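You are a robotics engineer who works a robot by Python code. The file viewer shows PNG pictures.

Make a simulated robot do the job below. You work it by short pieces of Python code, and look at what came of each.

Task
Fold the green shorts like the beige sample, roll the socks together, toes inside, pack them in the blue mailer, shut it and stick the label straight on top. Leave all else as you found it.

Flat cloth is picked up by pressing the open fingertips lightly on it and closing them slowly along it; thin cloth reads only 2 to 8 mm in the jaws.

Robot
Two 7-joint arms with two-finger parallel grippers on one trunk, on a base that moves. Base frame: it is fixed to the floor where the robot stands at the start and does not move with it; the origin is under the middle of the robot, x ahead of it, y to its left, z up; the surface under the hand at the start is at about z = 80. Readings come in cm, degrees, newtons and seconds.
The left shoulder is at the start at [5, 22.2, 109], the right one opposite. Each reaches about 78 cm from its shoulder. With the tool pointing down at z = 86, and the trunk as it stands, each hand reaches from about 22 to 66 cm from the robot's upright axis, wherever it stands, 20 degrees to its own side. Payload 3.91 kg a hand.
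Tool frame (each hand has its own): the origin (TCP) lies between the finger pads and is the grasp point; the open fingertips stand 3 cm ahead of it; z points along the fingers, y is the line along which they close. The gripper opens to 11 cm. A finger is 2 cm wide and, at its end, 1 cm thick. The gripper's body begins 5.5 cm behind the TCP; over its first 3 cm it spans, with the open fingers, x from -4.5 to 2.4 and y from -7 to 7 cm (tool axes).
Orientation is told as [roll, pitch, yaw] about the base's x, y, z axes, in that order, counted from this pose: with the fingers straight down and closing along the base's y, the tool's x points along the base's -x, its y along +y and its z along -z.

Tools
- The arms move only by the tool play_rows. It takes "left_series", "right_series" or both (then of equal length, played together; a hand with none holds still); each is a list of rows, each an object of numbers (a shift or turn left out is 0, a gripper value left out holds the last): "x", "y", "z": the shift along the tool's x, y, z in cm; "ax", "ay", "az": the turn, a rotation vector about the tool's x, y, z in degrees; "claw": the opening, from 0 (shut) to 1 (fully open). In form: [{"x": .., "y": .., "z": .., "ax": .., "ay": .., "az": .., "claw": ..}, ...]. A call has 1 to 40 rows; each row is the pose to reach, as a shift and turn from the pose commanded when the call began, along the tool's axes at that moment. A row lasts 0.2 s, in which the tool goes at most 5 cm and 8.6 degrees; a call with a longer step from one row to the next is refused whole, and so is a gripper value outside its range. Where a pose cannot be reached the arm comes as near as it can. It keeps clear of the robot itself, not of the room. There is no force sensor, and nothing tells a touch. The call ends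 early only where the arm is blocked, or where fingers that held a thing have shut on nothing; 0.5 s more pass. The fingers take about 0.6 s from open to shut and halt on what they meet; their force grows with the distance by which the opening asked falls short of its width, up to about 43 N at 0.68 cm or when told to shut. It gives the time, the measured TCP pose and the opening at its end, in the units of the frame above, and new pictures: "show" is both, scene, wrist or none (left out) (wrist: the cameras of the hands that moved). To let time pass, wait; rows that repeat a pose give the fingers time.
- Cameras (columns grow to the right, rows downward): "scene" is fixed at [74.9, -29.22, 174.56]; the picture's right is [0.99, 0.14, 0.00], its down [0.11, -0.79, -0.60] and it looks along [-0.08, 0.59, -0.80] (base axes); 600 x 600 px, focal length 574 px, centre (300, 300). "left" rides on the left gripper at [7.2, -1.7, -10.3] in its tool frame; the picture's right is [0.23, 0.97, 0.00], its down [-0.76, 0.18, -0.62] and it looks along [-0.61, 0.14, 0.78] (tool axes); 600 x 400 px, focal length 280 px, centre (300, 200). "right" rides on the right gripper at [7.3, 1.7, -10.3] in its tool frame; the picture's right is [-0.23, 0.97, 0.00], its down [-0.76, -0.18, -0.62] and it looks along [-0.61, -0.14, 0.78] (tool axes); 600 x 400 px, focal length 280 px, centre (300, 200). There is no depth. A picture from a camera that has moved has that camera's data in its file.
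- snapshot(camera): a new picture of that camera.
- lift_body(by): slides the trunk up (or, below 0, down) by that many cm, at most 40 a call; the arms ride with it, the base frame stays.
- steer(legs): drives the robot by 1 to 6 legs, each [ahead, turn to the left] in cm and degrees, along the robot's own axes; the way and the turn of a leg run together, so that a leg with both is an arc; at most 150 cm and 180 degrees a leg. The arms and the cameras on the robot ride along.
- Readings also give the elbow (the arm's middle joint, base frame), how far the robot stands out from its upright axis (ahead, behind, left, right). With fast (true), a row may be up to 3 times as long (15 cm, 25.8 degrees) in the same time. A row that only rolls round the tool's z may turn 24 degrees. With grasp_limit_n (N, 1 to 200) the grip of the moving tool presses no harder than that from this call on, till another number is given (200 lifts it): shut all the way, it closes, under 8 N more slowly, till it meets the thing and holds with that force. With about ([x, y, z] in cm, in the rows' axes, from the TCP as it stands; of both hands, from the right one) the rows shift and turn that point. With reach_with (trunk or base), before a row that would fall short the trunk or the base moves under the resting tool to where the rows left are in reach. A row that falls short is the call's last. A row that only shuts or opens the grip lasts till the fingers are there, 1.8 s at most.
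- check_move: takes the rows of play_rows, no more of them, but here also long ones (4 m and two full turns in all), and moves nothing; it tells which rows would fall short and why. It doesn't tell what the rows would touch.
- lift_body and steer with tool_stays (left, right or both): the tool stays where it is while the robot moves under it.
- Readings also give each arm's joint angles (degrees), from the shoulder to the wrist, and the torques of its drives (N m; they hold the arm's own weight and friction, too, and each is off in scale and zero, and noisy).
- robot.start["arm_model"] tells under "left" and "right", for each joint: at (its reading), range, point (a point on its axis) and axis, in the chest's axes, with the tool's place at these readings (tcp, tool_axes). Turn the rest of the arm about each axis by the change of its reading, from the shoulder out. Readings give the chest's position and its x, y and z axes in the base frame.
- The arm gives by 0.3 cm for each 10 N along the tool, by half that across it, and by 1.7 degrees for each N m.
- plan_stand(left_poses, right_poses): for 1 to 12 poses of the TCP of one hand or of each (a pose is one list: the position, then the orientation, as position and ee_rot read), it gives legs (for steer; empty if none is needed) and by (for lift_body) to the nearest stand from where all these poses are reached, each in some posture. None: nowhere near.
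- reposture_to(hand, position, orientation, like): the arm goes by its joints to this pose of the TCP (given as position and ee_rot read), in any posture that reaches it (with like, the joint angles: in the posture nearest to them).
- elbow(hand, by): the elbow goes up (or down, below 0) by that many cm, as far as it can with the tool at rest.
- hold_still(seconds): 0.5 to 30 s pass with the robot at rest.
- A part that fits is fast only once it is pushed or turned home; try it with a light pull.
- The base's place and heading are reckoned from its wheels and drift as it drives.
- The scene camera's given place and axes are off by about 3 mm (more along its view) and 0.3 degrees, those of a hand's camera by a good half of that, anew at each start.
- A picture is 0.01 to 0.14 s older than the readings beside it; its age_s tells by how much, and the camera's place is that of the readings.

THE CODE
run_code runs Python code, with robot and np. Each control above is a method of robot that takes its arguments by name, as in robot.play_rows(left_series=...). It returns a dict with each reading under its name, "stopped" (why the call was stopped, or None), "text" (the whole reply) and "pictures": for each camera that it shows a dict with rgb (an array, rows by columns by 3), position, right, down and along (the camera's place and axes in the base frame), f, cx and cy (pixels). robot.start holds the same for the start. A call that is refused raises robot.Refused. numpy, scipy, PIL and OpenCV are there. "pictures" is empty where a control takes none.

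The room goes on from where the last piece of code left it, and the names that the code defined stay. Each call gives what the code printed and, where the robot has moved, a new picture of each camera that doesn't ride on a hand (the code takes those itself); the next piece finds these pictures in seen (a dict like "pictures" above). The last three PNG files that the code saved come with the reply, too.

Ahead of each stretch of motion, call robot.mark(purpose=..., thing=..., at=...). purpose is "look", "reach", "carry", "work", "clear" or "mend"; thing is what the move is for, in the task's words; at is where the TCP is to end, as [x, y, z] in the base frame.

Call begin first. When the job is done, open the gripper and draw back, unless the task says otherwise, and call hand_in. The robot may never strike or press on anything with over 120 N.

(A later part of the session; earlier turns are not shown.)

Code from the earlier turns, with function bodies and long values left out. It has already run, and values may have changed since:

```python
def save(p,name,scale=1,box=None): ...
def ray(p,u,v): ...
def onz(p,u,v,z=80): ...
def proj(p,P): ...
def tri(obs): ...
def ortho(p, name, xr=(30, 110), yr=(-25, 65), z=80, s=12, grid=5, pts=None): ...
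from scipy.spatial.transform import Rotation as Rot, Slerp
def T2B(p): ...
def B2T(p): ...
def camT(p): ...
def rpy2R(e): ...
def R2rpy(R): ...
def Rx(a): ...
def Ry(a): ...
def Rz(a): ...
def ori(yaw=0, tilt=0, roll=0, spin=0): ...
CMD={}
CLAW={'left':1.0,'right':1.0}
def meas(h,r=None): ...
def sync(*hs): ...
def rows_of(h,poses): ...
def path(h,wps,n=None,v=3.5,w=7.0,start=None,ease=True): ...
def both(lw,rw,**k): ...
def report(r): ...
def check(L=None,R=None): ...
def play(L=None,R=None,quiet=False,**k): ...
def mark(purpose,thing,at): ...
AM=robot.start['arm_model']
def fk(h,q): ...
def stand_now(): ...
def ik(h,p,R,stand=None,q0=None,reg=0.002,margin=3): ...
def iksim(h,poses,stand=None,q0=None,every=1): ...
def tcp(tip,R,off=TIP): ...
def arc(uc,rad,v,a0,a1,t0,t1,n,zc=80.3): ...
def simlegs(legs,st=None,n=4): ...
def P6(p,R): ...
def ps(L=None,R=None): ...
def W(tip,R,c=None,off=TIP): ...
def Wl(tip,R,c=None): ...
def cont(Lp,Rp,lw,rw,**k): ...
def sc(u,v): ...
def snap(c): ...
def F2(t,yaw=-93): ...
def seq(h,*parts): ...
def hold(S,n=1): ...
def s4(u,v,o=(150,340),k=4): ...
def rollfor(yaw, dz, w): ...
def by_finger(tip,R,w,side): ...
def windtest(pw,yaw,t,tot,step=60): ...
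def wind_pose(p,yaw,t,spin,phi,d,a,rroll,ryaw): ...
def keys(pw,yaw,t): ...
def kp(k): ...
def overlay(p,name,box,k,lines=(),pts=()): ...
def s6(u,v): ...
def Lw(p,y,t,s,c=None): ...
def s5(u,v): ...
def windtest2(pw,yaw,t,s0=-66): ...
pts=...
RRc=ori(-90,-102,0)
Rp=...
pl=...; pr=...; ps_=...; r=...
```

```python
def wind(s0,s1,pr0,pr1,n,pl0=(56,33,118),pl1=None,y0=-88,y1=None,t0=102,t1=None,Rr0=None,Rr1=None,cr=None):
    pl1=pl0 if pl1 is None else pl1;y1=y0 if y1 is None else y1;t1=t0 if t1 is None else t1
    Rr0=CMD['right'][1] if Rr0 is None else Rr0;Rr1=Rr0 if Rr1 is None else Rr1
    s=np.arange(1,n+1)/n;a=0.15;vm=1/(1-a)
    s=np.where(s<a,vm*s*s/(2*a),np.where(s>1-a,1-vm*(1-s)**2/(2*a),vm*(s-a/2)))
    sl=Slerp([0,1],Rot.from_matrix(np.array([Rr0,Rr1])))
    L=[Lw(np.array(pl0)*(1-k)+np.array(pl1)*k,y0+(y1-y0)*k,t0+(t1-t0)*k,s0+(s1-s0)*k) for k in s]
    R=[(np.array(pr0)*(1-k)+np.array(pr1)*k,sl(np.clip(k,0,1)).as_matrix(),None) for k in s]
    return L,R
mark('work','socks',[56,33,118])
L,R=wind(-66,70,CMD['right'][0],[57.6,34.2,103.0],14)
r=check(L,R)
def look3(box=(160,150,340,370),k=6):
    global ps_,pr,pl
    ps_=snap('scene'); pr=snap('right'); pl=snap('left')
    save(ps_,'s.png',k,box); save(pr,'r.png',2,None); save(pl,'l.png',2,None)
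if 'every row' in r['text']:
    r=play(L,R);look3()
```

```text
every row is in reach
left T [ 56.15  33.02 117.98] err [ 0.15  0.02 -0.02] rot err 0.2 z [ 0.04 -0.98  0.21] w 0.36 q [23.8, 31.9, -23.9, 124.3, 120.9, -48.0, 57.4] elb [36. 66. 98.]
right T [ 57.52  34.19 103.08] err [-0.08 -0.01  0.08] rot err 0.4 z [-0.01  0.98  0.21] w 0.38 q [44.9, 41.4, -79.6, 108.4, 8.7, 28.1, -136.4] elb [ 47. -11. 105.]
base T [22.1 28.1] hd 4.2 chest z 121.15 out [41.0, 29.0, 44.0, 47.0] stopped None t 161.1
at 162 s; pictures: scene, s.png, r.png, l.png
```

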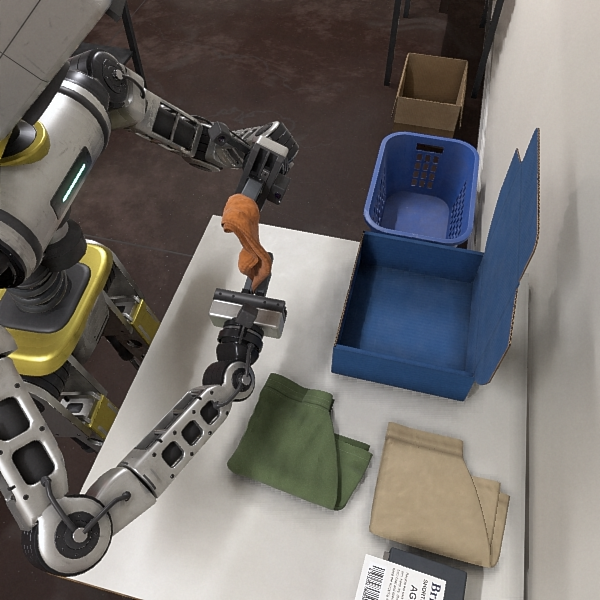

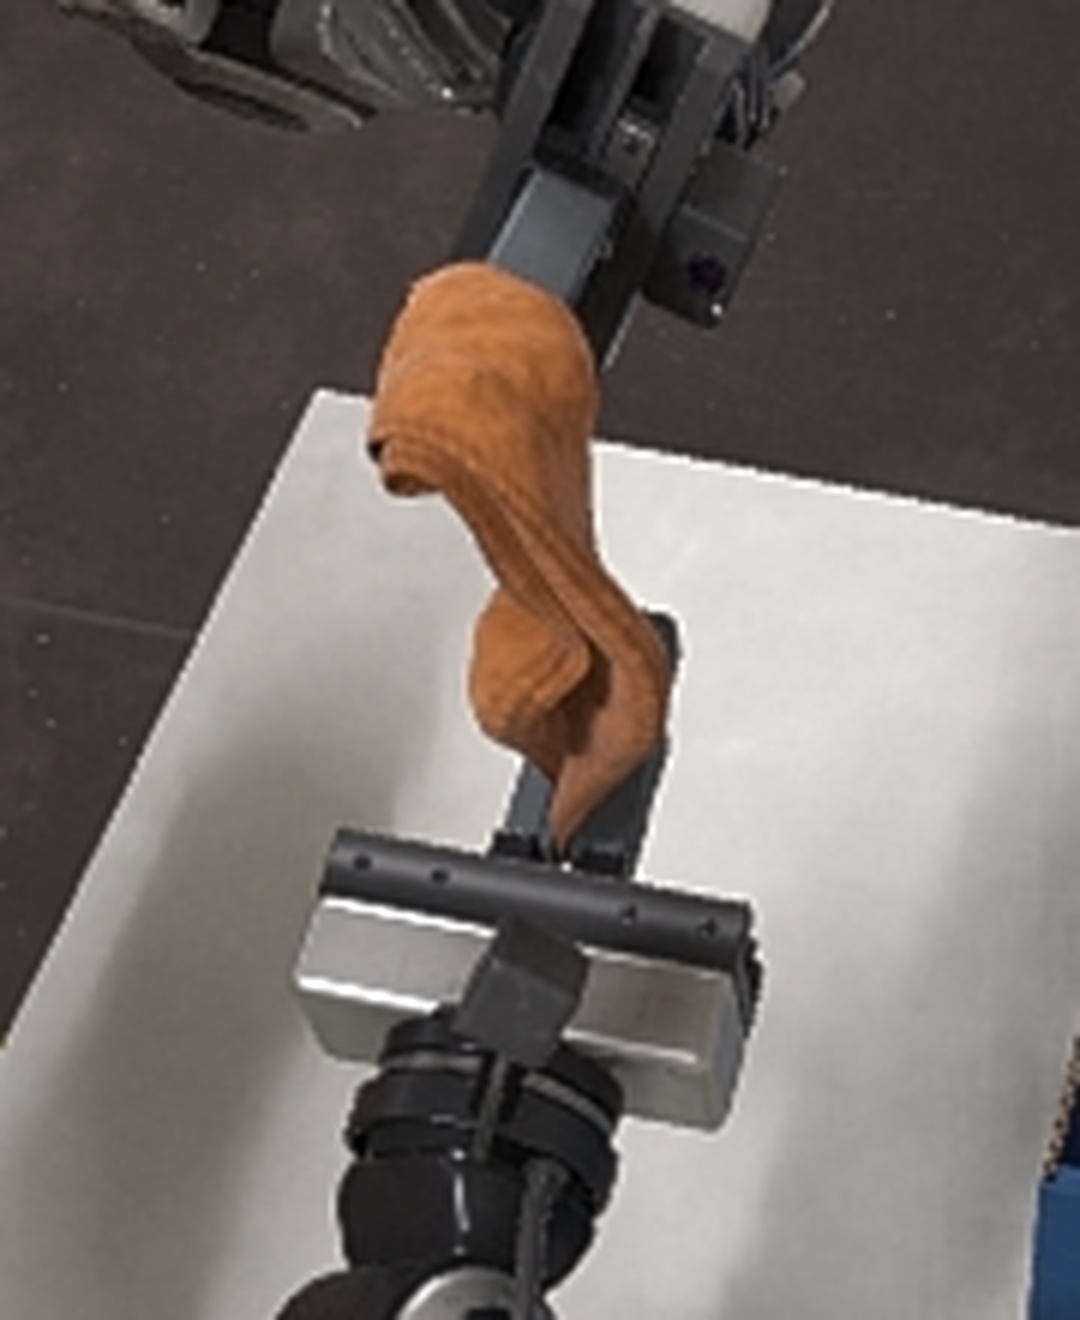

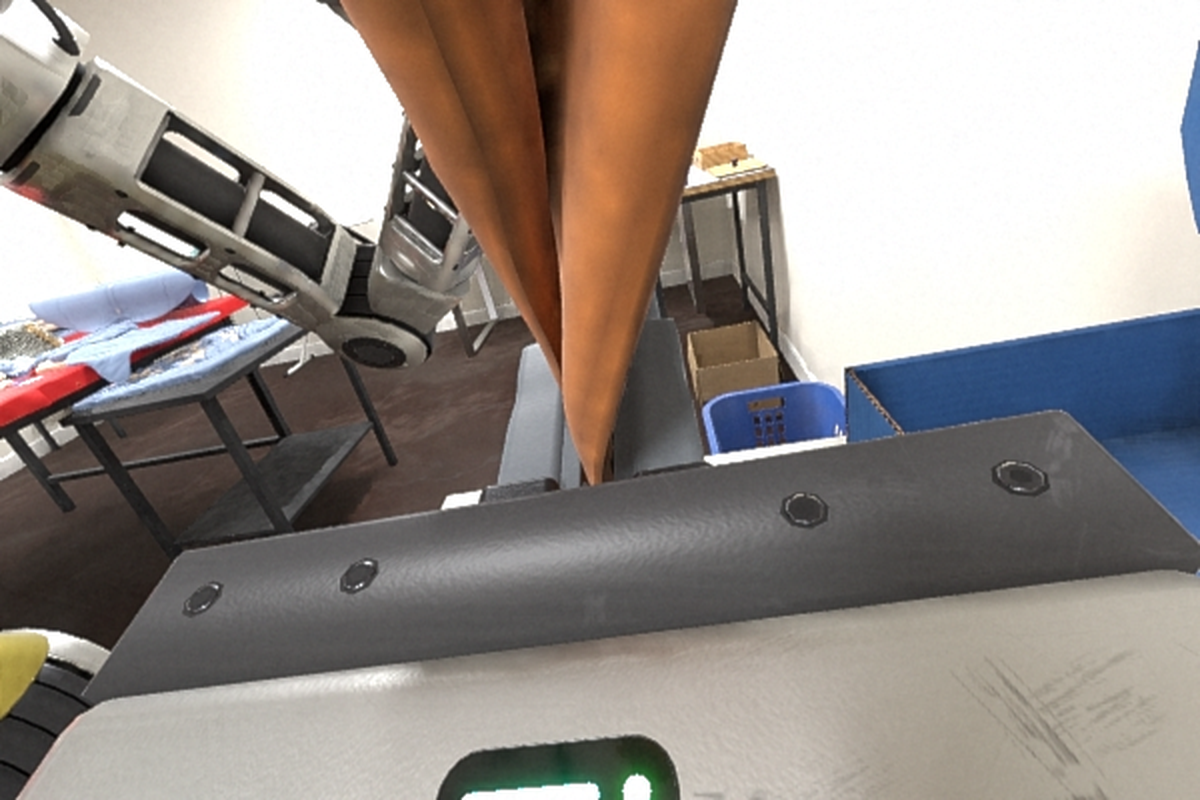

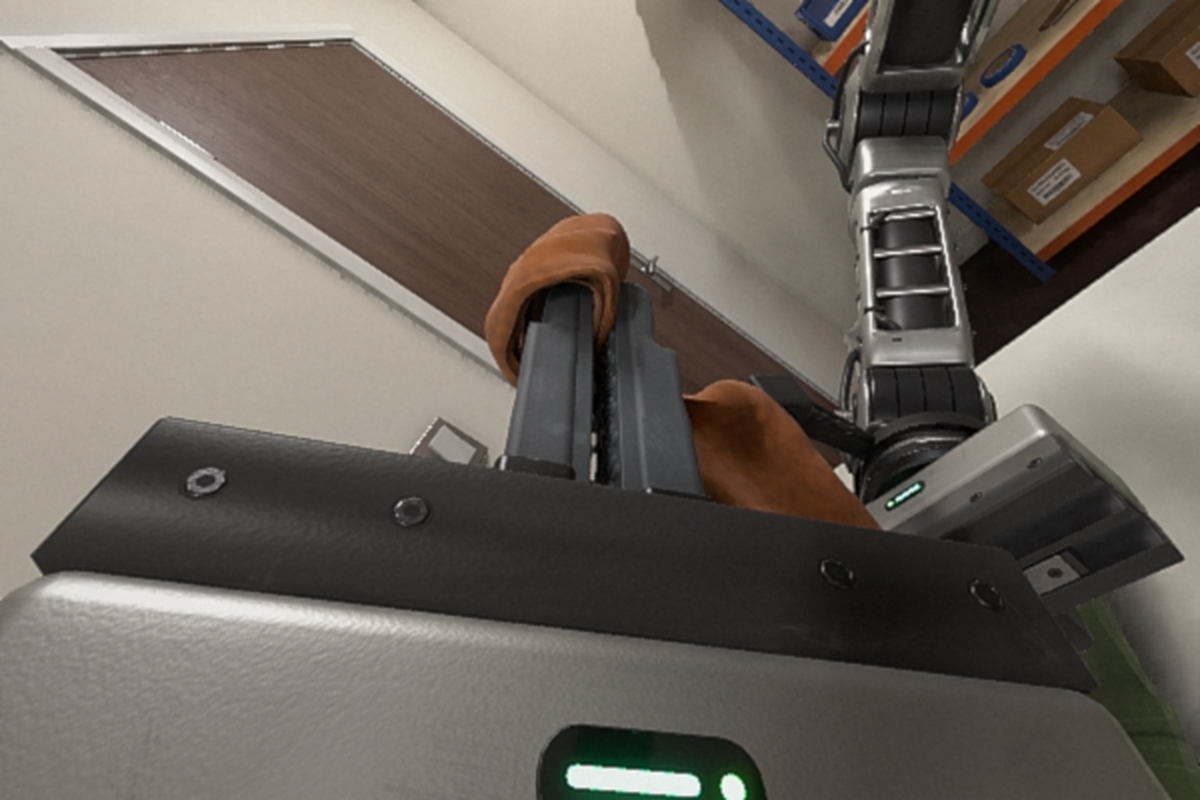

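```python
def axpts(h='left',ks=(-3,0,3,6)):
    p,R=meas(h);return [(p+R[:,2]*k,k) for k in ks]
overlay(ps_,'s.png',(200,160,310,320),7,pts=axpts()+axpts('right',(-3,0,3)))
```

```text
at 162 s; pictures: s.png
```

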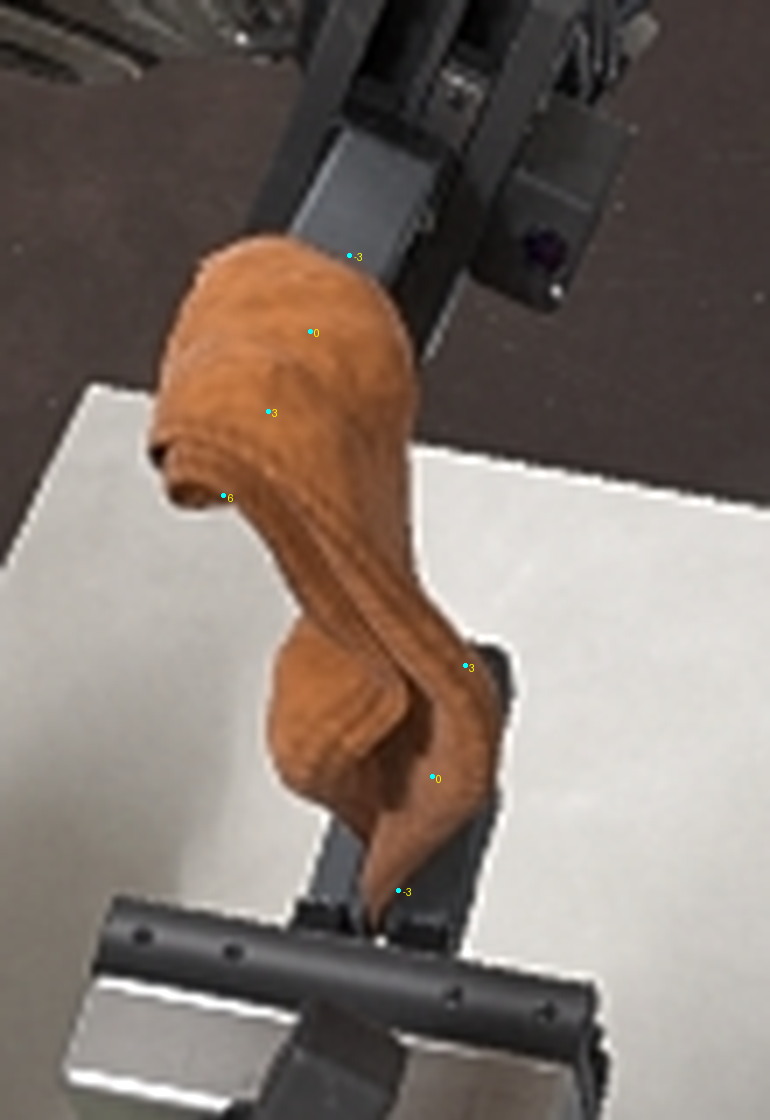

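```python
L,R=wind(70,200,CMD['right'][0],[57.6,32.4,106.9],13)
r=check(L,R)
if 'every row' in r['text']:
    r=play(L,R);look3((180,150,330,330),7)
    overlay(ps_,'s.png',(190,150,320,320),7,pts=axpts()+axpts('right',(-3,0,3)))
```

```text
every row is in reach
left T [ 56.16  32.99 117.92] err [ 0.16 -0.01 -0.08] rot err 0.6 z [ 0.03 -0.98  0.21] w 0.36 q [17.8, 13.9, -10.8, 124.2, 106.1, -66.0, -63.0] elb [36. 58. 94.]
right T [ 57.57  32.36 106.98] err [-0.03 -0.04  0.08] rot err 0.4 z [-0.01  0.98  0.21] w 0.38 q [48.5, 46.6, -78.2, 114.8, 9.4, 25.9, -131.7] elb [ 47. -13. 107.]
base T [22.1 28.1] hd 4.2 chest z 121.15 out [41.0, 29.0, 35.0, 49.0] stopped None t 165.3
at 167 s; pictures: scene, r.png, l.png, s.png
```

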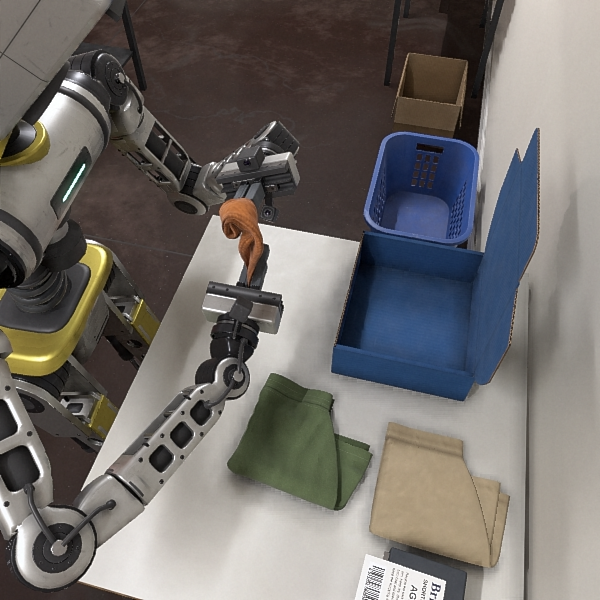

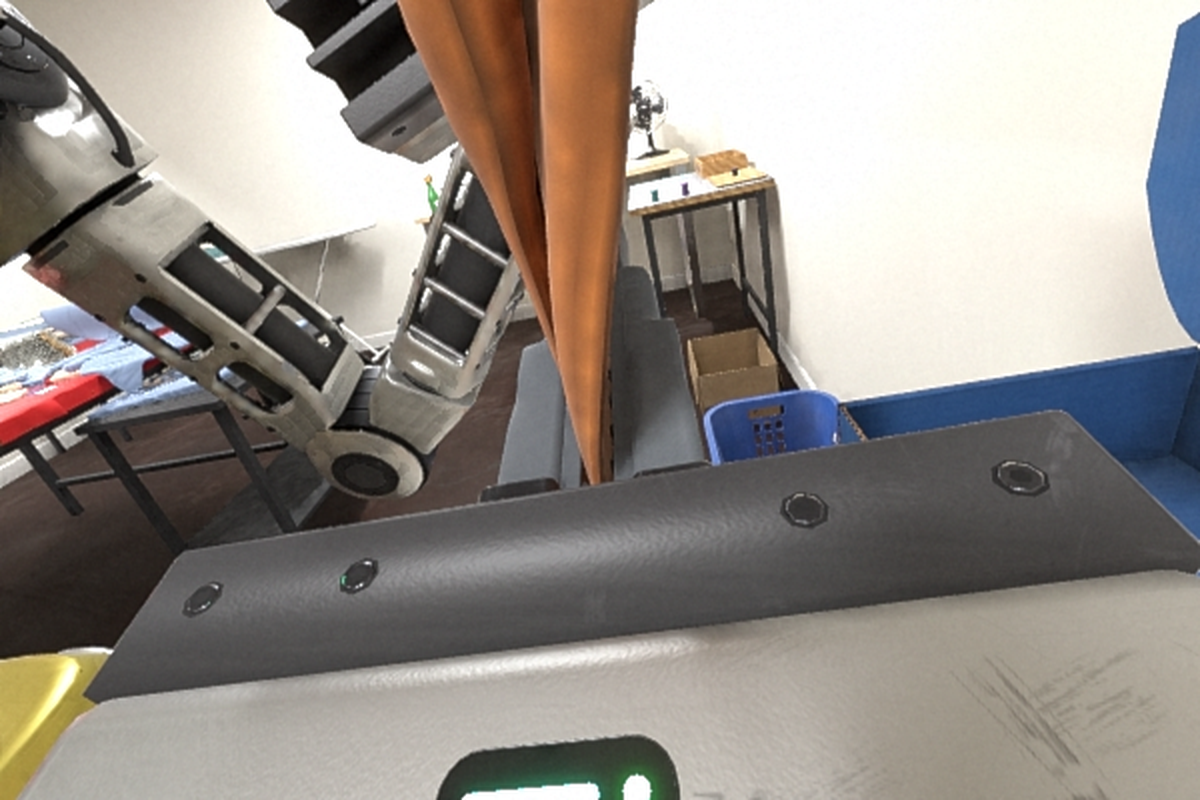

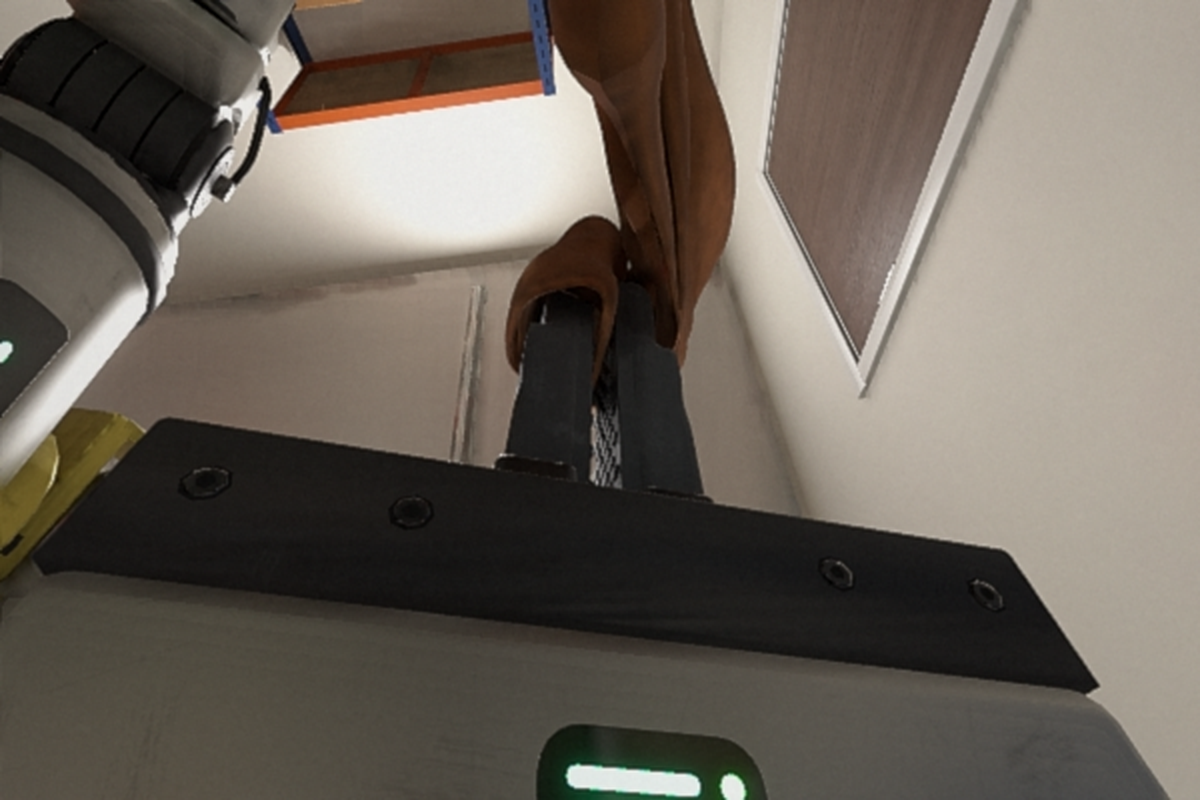

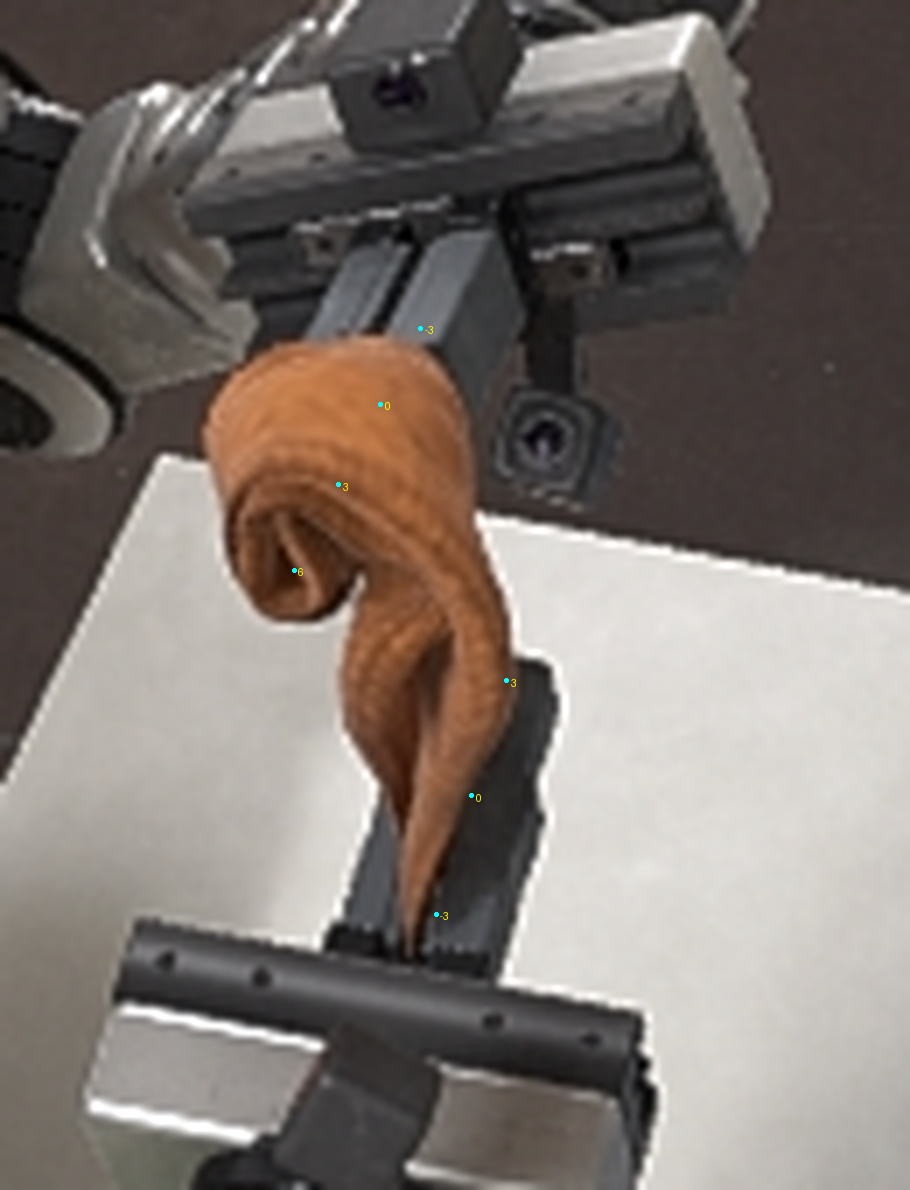

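```python
L,R=wind(200,325,CMD['right'][0],[58.0,32.1,111.2],13)
r=check(L,R)
if 'every row' in r['text']:
    r=play(L,R);look3((180,150,330,330),7)
    overlay(ps_,'s.png',(190,150,320,320),7,pts=axpts()+axpts('right',(-3,0,3)))
print(AM['left']['range'])
```

```text
left hand would fall short: row 12, 13 (row 12: joint 7 at its end (1 is at the shoulder); short by 0.0 cm and 9.0 degrees; another posture of the arm reaches the last pose; with reach_with the robot looks for a place from which the rows are in reach)
[[-66.0, 170.0], [-23.0, 147.0], [-147.0, 147.0], [2.0, 144.0], [-164.0, 164.0], [-115.0, 115.0], [-172.0, 172.0]]
at 167 s; pictures: scene
```

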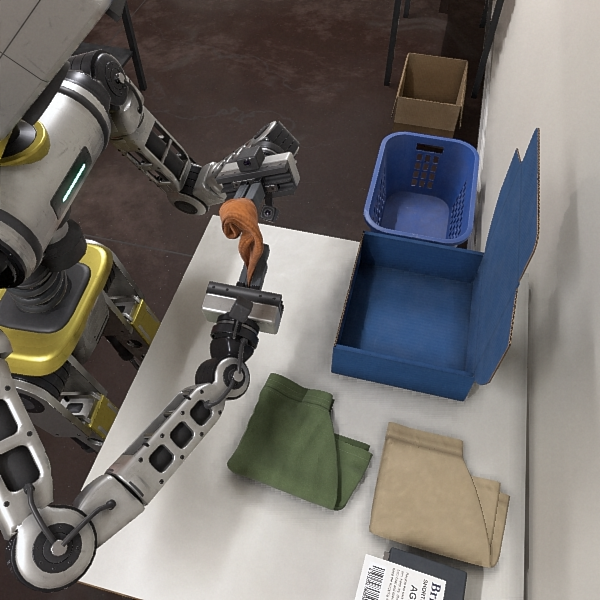

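```python
def ltest(p,y,t,s1=300,s2=470):
    L,_=wind(200,s1,[0,0,0],[0,0,0],12,pl1=p,y1=y,t1=t)
    L2,_=wind(s1,s2,[0,0,0],[0,0,0],18,pl0=p,y0=y,t0=t)
    r=robot.check_move(left_series=rows_of('left',L+L2));print(p,y,t,r['text'][:170])
for p,y,t in [((56,33,118),-88,102),((56,31,116),-78,92),((56,31,113),-78,88),((54,24,114),-76,92),((54,24,110),-70,90),((56,26,108),-65,90),((56,26,108),-60,100),((56,26,104),-70,100),((56,26,104),-60,85),((54,20,104),-75,90),((58,28,104),-55,85)]:
    try: ltest(p,y,t)
    except Exception as e: print(p,y,t,str(e)[:150])
```

```text
(56, 33, 118) -88 102 left hand would fall short: row 15, 16, 17, 18, 19, 20, 21, 22, 23, 24, 25, 26, 27, 28, 29, 30 (row 15: joint 7 at its end (1 is at the shoulder); short by 0.0 cm and 5.0
(56, 31, 116) -78 92 left hand would fall short: row 16, 17, 18, 19, 20, 21, 22, 23, 24, 25, 26, 27 (row 16: joint 7 at its end (1 is at the shoulder); short by 0.0 cm and 7.0 degrees; anothe
(56, 31, 113) -78 88 left hand would fall short: row 16, 17, 18, 19, 20, 21, 22 (row 16: joint 7 at its end (1 is at the shoulder); short by 0.0 cm and 10.0 degrees; another posture of the ar
(54, 24, 114) -76 92 every row is in reach
(54, 24, 110) -70 90 every row is in reach
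(56, 26, 108) -65 90 every row is in reach
(56, 26, 108) -60 100 every row is in reach
(56, 26, 104) -70 100 left hand would fall short: row 11, 12, 13, 14, 15, 16, 17, 18, 19, 20, 21, 22, 23, 29, 30 (row 11: joint 7 at its end (1 is at the shoulder); short by 1.3 cm and 9.0 deg
(56, 26, 104) -60 85 every row is in reach
(54, 20, 104) -75 90 left hand would fall short: row 10, 11, 12, 13, 14, 15, 16, 17, 18, 19, 20, 21, 22, 23, 24, 25, 26, 27, 28, 29, 30 (row 10: the arm would meet the other arm; short by 1.5
(58, 28, 104) -55 85 every row is in reach
at 167 s; pictures: scene
```

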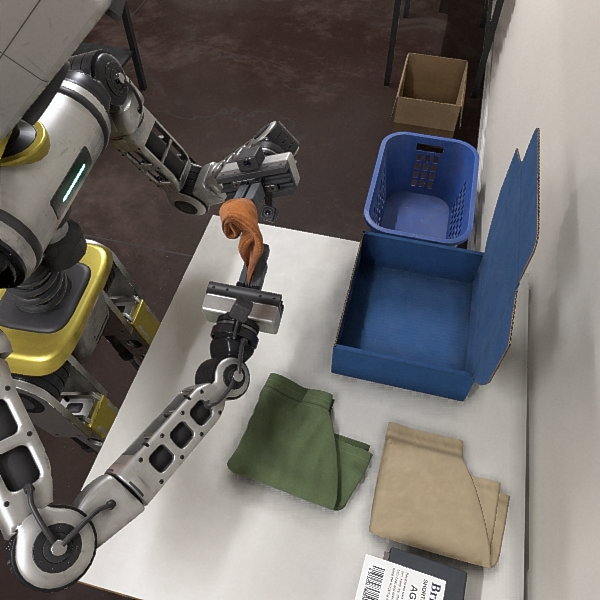

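```python
pL,RL=meas('left');pR,RR=meas('right')
F0=ori(-88,102,0,180)
print('right in axis frame',np.round(F0.T@(pR-pL),2),np.round(F0.T@RR,2))
lines=[]
for zl in (0,):
  for zr in (-3,0,3):
    a=pL+RL@np.array([0,1.8,zl]);b=pR+RR@np.array([1,0,zr])
    lines.append([a+(b-a)*k for k in np.linspace(0,0.8,8)])
overlay(pl,'l.png',(200,0,450,260),4,lines=lines,pts=[(pL+RL@np.array([1,1.5,k]),k) for k in (-2,-1,0,1,2,3)])
```

```text
right in axis frame [-10.84  -1.39  -1.6 ] [[ 0.91 -0.    0.41]
 [ 0.01 -1.   -0.03]
 [ 0.4   0.03 -0.91]]
at 167 s; pictures: l.png
```

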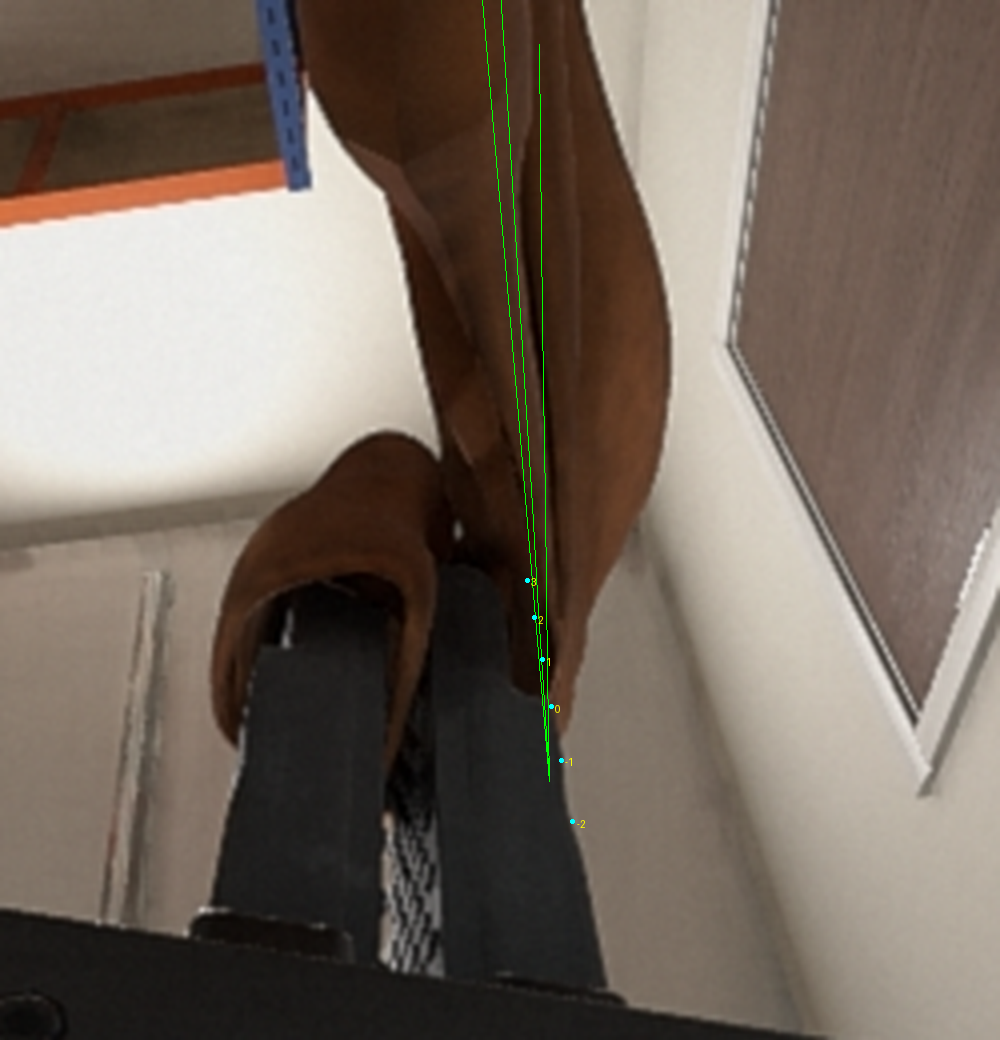

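```python
def windF(s0,s1,n,A0,A1,rel0,rel1,pit0,pit1,cr=None):
    s=np.arange(1,n+1)/n;a=0.15;vm=1/(1-a)
    s=np.where(s<a,vm*s*s/(2*a),np.where(s>1-a,1-vm*(1-s)**2/(2*a),vm*(s-a/2)))
    L=[];R=[]
    for k in s:
        p=np.array(A0[0])*(1-k)+np.array(A1[0])*k;y=A0[1]+(A1[1]-A0[1])*k;t=A0[2]+(A1[2]-A0[2])*k
        F=ori(y,t,0,180);L.append(Lw(p,y,t,s0+(s1-s0)*k))
        pit=np.radians(pit0+(pit1-pit0)*k)
        Rrel=np.array([[np.cos(pit),0,np.sin(pit)],[0,-1,0],[np.sin(pit),0,-np.cos(pit)]])
        R.append((p+F@(np.array(rel0)*(1-k)+np.array(rel1)*k),F@Rrel,None))
    return L,R
A0=((56,33,118),-88,102);A1=((54,24,114),-76,92)
rel0=F0.T@(CMD['right'][0]-CMD['left'][0]);print(rel0)
L,R=windF(200,300,12,A0,A1,rel0,[-7.3,-1.8,-0.2],24,22)
L2,R2=windF(300,350,6,A1,A1,[-7.3,-1.8,-0.2],[-5.5,-2.0,0.6],22,20)
r=check(L+L2,R+R2)
if 'every row' in r['text']:
    mark('work','socks',A1[0])
    r=play(L,R);look3((160,200,310,380),7)
    overlay(ps_,'s.png',(170,210,300,380),7,pts=axpts()+axpts('right',(-3,0,3)))
```

```text
[-10.99371901  -1.57808563  -1.66666975]
every row is in reach
Traceback (most recent call last):
  File "code76", line 19, in <module>
    r=play(L,R);look3((160,200,310,380),7)
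  File "code4", line 79, in play
    r=robot.play_rows(**k);ST['last']=r
Refused: row 3 steps farther than a row can; nothing moved
at 167 s; pictures: scene
```

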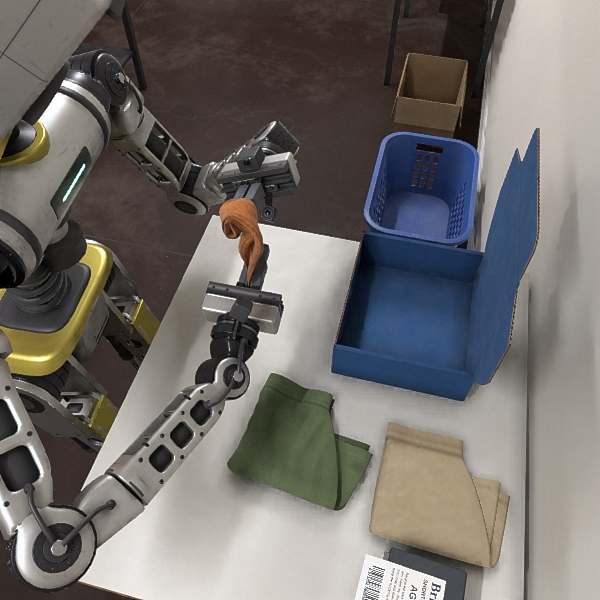

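```python
L,R=windF(200,300,15,A0,A1,rel0,[-7.3,-1.8,-0.2],24,22)
r=check(L+L2,R+R2)
if 'every row' in r['text']:
    r=play(L,R);look3((160,200,310,380),7)
    overlay(ps_,'s.png',(170,210,300,380),7,pts=axpts()+axpts('right',(-3,0,3)))
```

```text
every row is in reach
left T [ 54.11  23.93 113.96] err [ 0.11 -0.07 -0.04] rot err 0.3 z [ 0.24 -0.97  0.03] w 0.36 q [14.7, 11.4, -31.1, 133.9, 67.0, -53.6, -145.7] elb [34. 56. 93.]
right T [ 55.73  24.37 106.73] err [-0.03 -0.01  0.03] rot err 0.5 z [-0.23  0.91  0.34] w 0.38 q [49.8, 55.0, -81.7, 108.1, 8.0, 56.2, -126.8] elb [ 45. -16. 109.]
base T [22.1 28.1] hd 4.2 chest z 121.15 out [42.0, 29.0, 34.0, 52.0] stopped None t 170.1
at 172 s; pictures: scene, r.png, l.png, s.png
```

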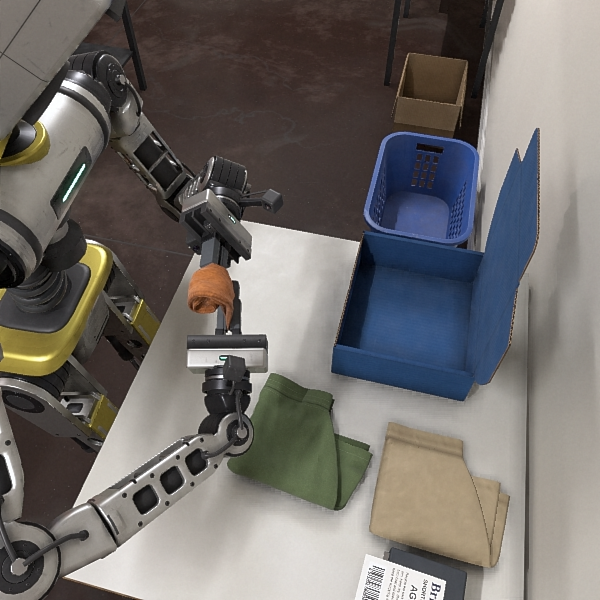

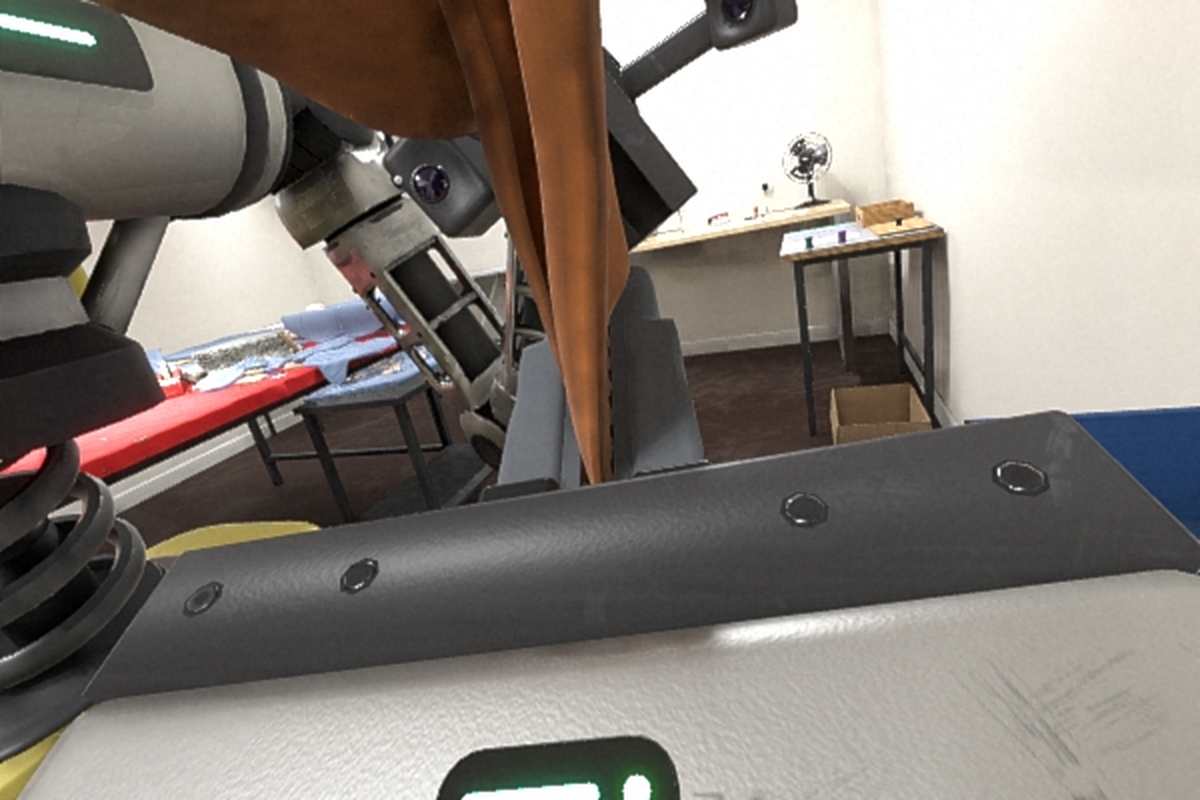

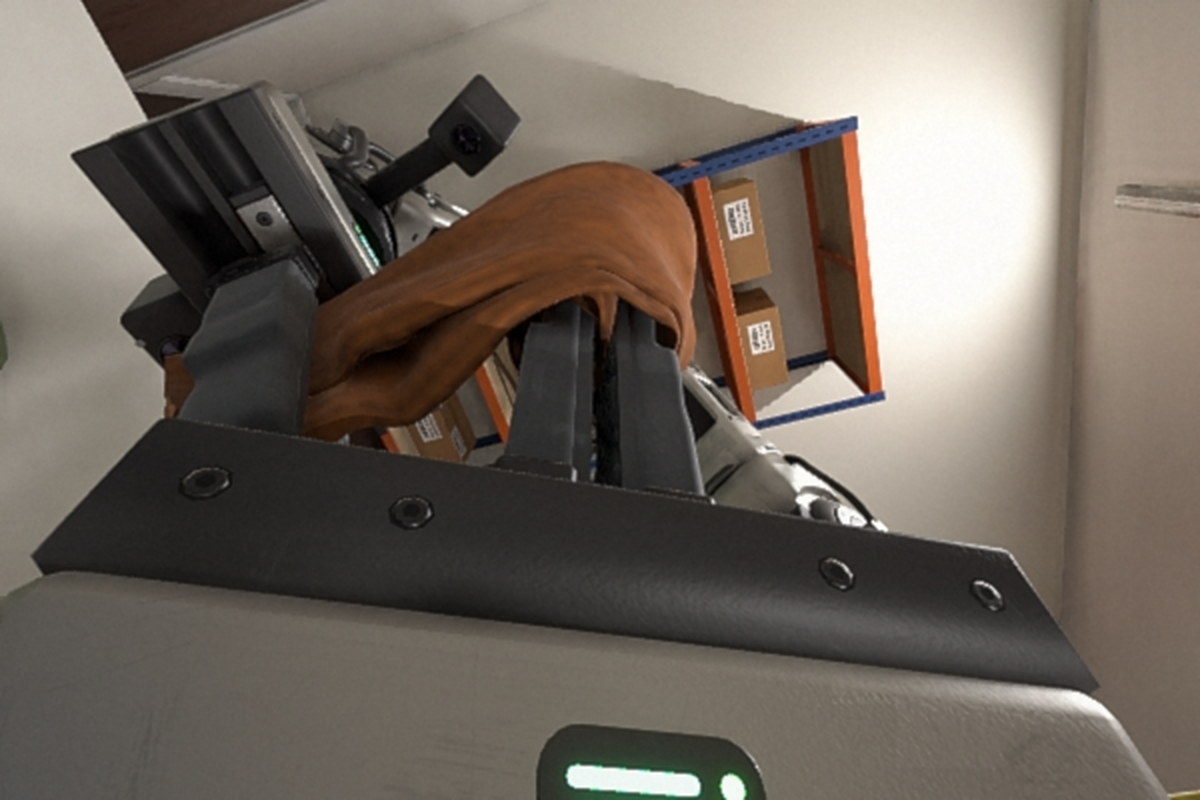

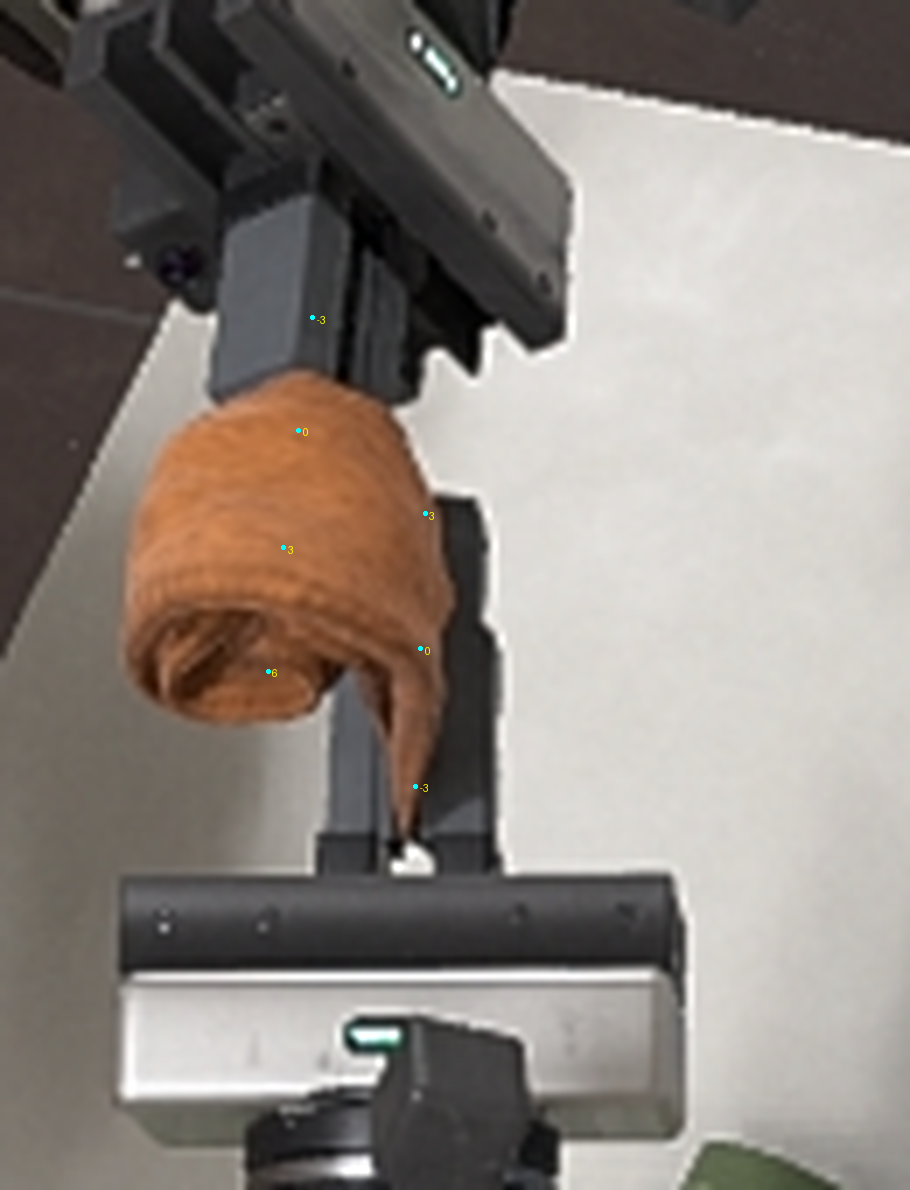

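```python
L2,R2=windF(300,350,7,A1,A1,[-7.3,-1.8,-0.2],[-5.5,-2.0,-0.2],22,20)
F1=ori(-76,92,0,180)
for A2 in [((54,24,114),-76,92),((56,25,106),-70,90),((58,26,104),-65,90),((57,25,104),-68,90)]:
    L3,_=wind(350,465,[0,0,0],[0,0,0],18,pl0=A1[0],y0=A1[1],t0=A1[2],pl1=A2[0],y1=A2[1],t1=A2[2])
    r=robot.check_move(left_series=rows_of('left',L2+L3));print(A2,r['text'][:200])
    F2=ori(A2[1],A2[2],0,180);c=np.array(A2[0])+F2[:,2]*4.8
    for roll in (0,20):
        q,e1,e2,pts=ik('right',c,ori(A2[1],0,roll));print('  R',roll,np.round(c,1),np.round(q),e1,e2,np.round(pts[3]))
```

```text
((54, 24, 114), -76, 92) every row is in reach
  R 0 [ 55.2  19.3 114.2] [122.  39. -99. 122. -63.  87. -19.] 0.0 0.0 [ 51.  -9. 134.]
  R 20 [ 55.2  19.3 114.2] [111.  43. -83. 136. -84.  91.  -6.] 0.0 0.0 [ 52. -11. 130.]
((56, 25, 106), -70, 90) every row is in reach
  R 0 [ 57.6  20.5 106. ] [ 107.   36. -101.  121.  -78.   83.  -23.] 0.0 0.0 [ 54.  -8. 128.]
  R 20 [ 57.6  20.5 106. ] [  88.   42.  -81.  135. -105.   92.  -13.] 0.0 0.0 [ 54. -10. 121.]
((58, 26, 104), -65, 90) every row is in reach
  R 0 [ 60.   21.6 104. ] [ 106.   33. -104.  115.  -80.   80.  -31.] 0.0 0.0 [ 55.  -6. 128.]
  R 20 [ 60.   21.6 104. ] [  85.   41.  -83.  130. -109.   88.  -22.] 0.0 0.0 [ 54. -10. 119.]
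((57, 25, 104), -68, 90) every row is in reach
  R 0 [ 58.8  20.5 104. ] [ 104.   36. -101.  119.  -82.   82.  -27.] 0.0 0.0 [ 54.  -8. 127.]
  R 20 [ 58.8  20.5 104. ] [  83.   42.  -81.  134. -110.   90.  -18.] 0.0 0.0 [ 53. -11. 119.]
at 178 s; pictures: scene
```

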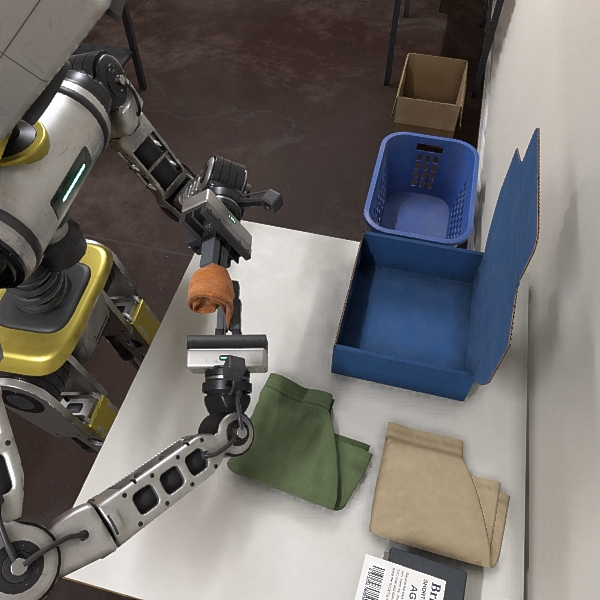

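```python
L2,R2=windF(300,350,7,A1,A1,[-7.3,-1.8,-0.2],[-5.6,-2.0,-0.2],22,20)
pe,Re,_=R2[-1]
R3=[(pe,Re,0.1),(pe,Re,0.22)]
R3+=path('right',[(pe+F1@np.array([-4.5,0,0.5]),Re,0.3),(pe+F1@np.array([-6.5,0,7]),Re,0.4)],start=(pe,Re,0.22),n=8)
Lh=[L2[-1]]*5
L3,_=wind(350,400,[0,0,0],[0,0,0],5,pl0=A1[0],y0=A1[1],t0=A1[2])
L=L2+Lh+L3;R=R2+R3
r=check(L,R)
if 'every row' in r['text']:
    r=play(L,R);look3((160,200,310,380),7)
    overlay(ps_,'s.png',(160,210,290,380),7,pts=axpts())
```

```text
every row is in reach
left T [ 54.14  23.99 113.98] err [ 0.14 -0.01 -0.02] rot err 0.3 z [ 0.24 -0.97  0.03] w 0.36 q [59.8, 42.2, -78.0, 133.7, 20.9, -9.6, -173.6] elb [ 44.  71. 110.]
right T [ 57.61  17.42 102.16] err [-0.07 -0.06  0.02] rot err 0.3 z [-0.23  0.92  0.31] w 4.39 q [46.9, 59.1, -82.4, 96.3, 5.5, 71.4, -127.3] elb [ 43. -17. 110.]
base T [22.1 28.1] hd 4.2 chest z 121.23 out [43.0, 29.0, 47.0, 53.0] stopped None t 186.2
at 187 s; pictures: scene, r.png, l.png, s.png
```

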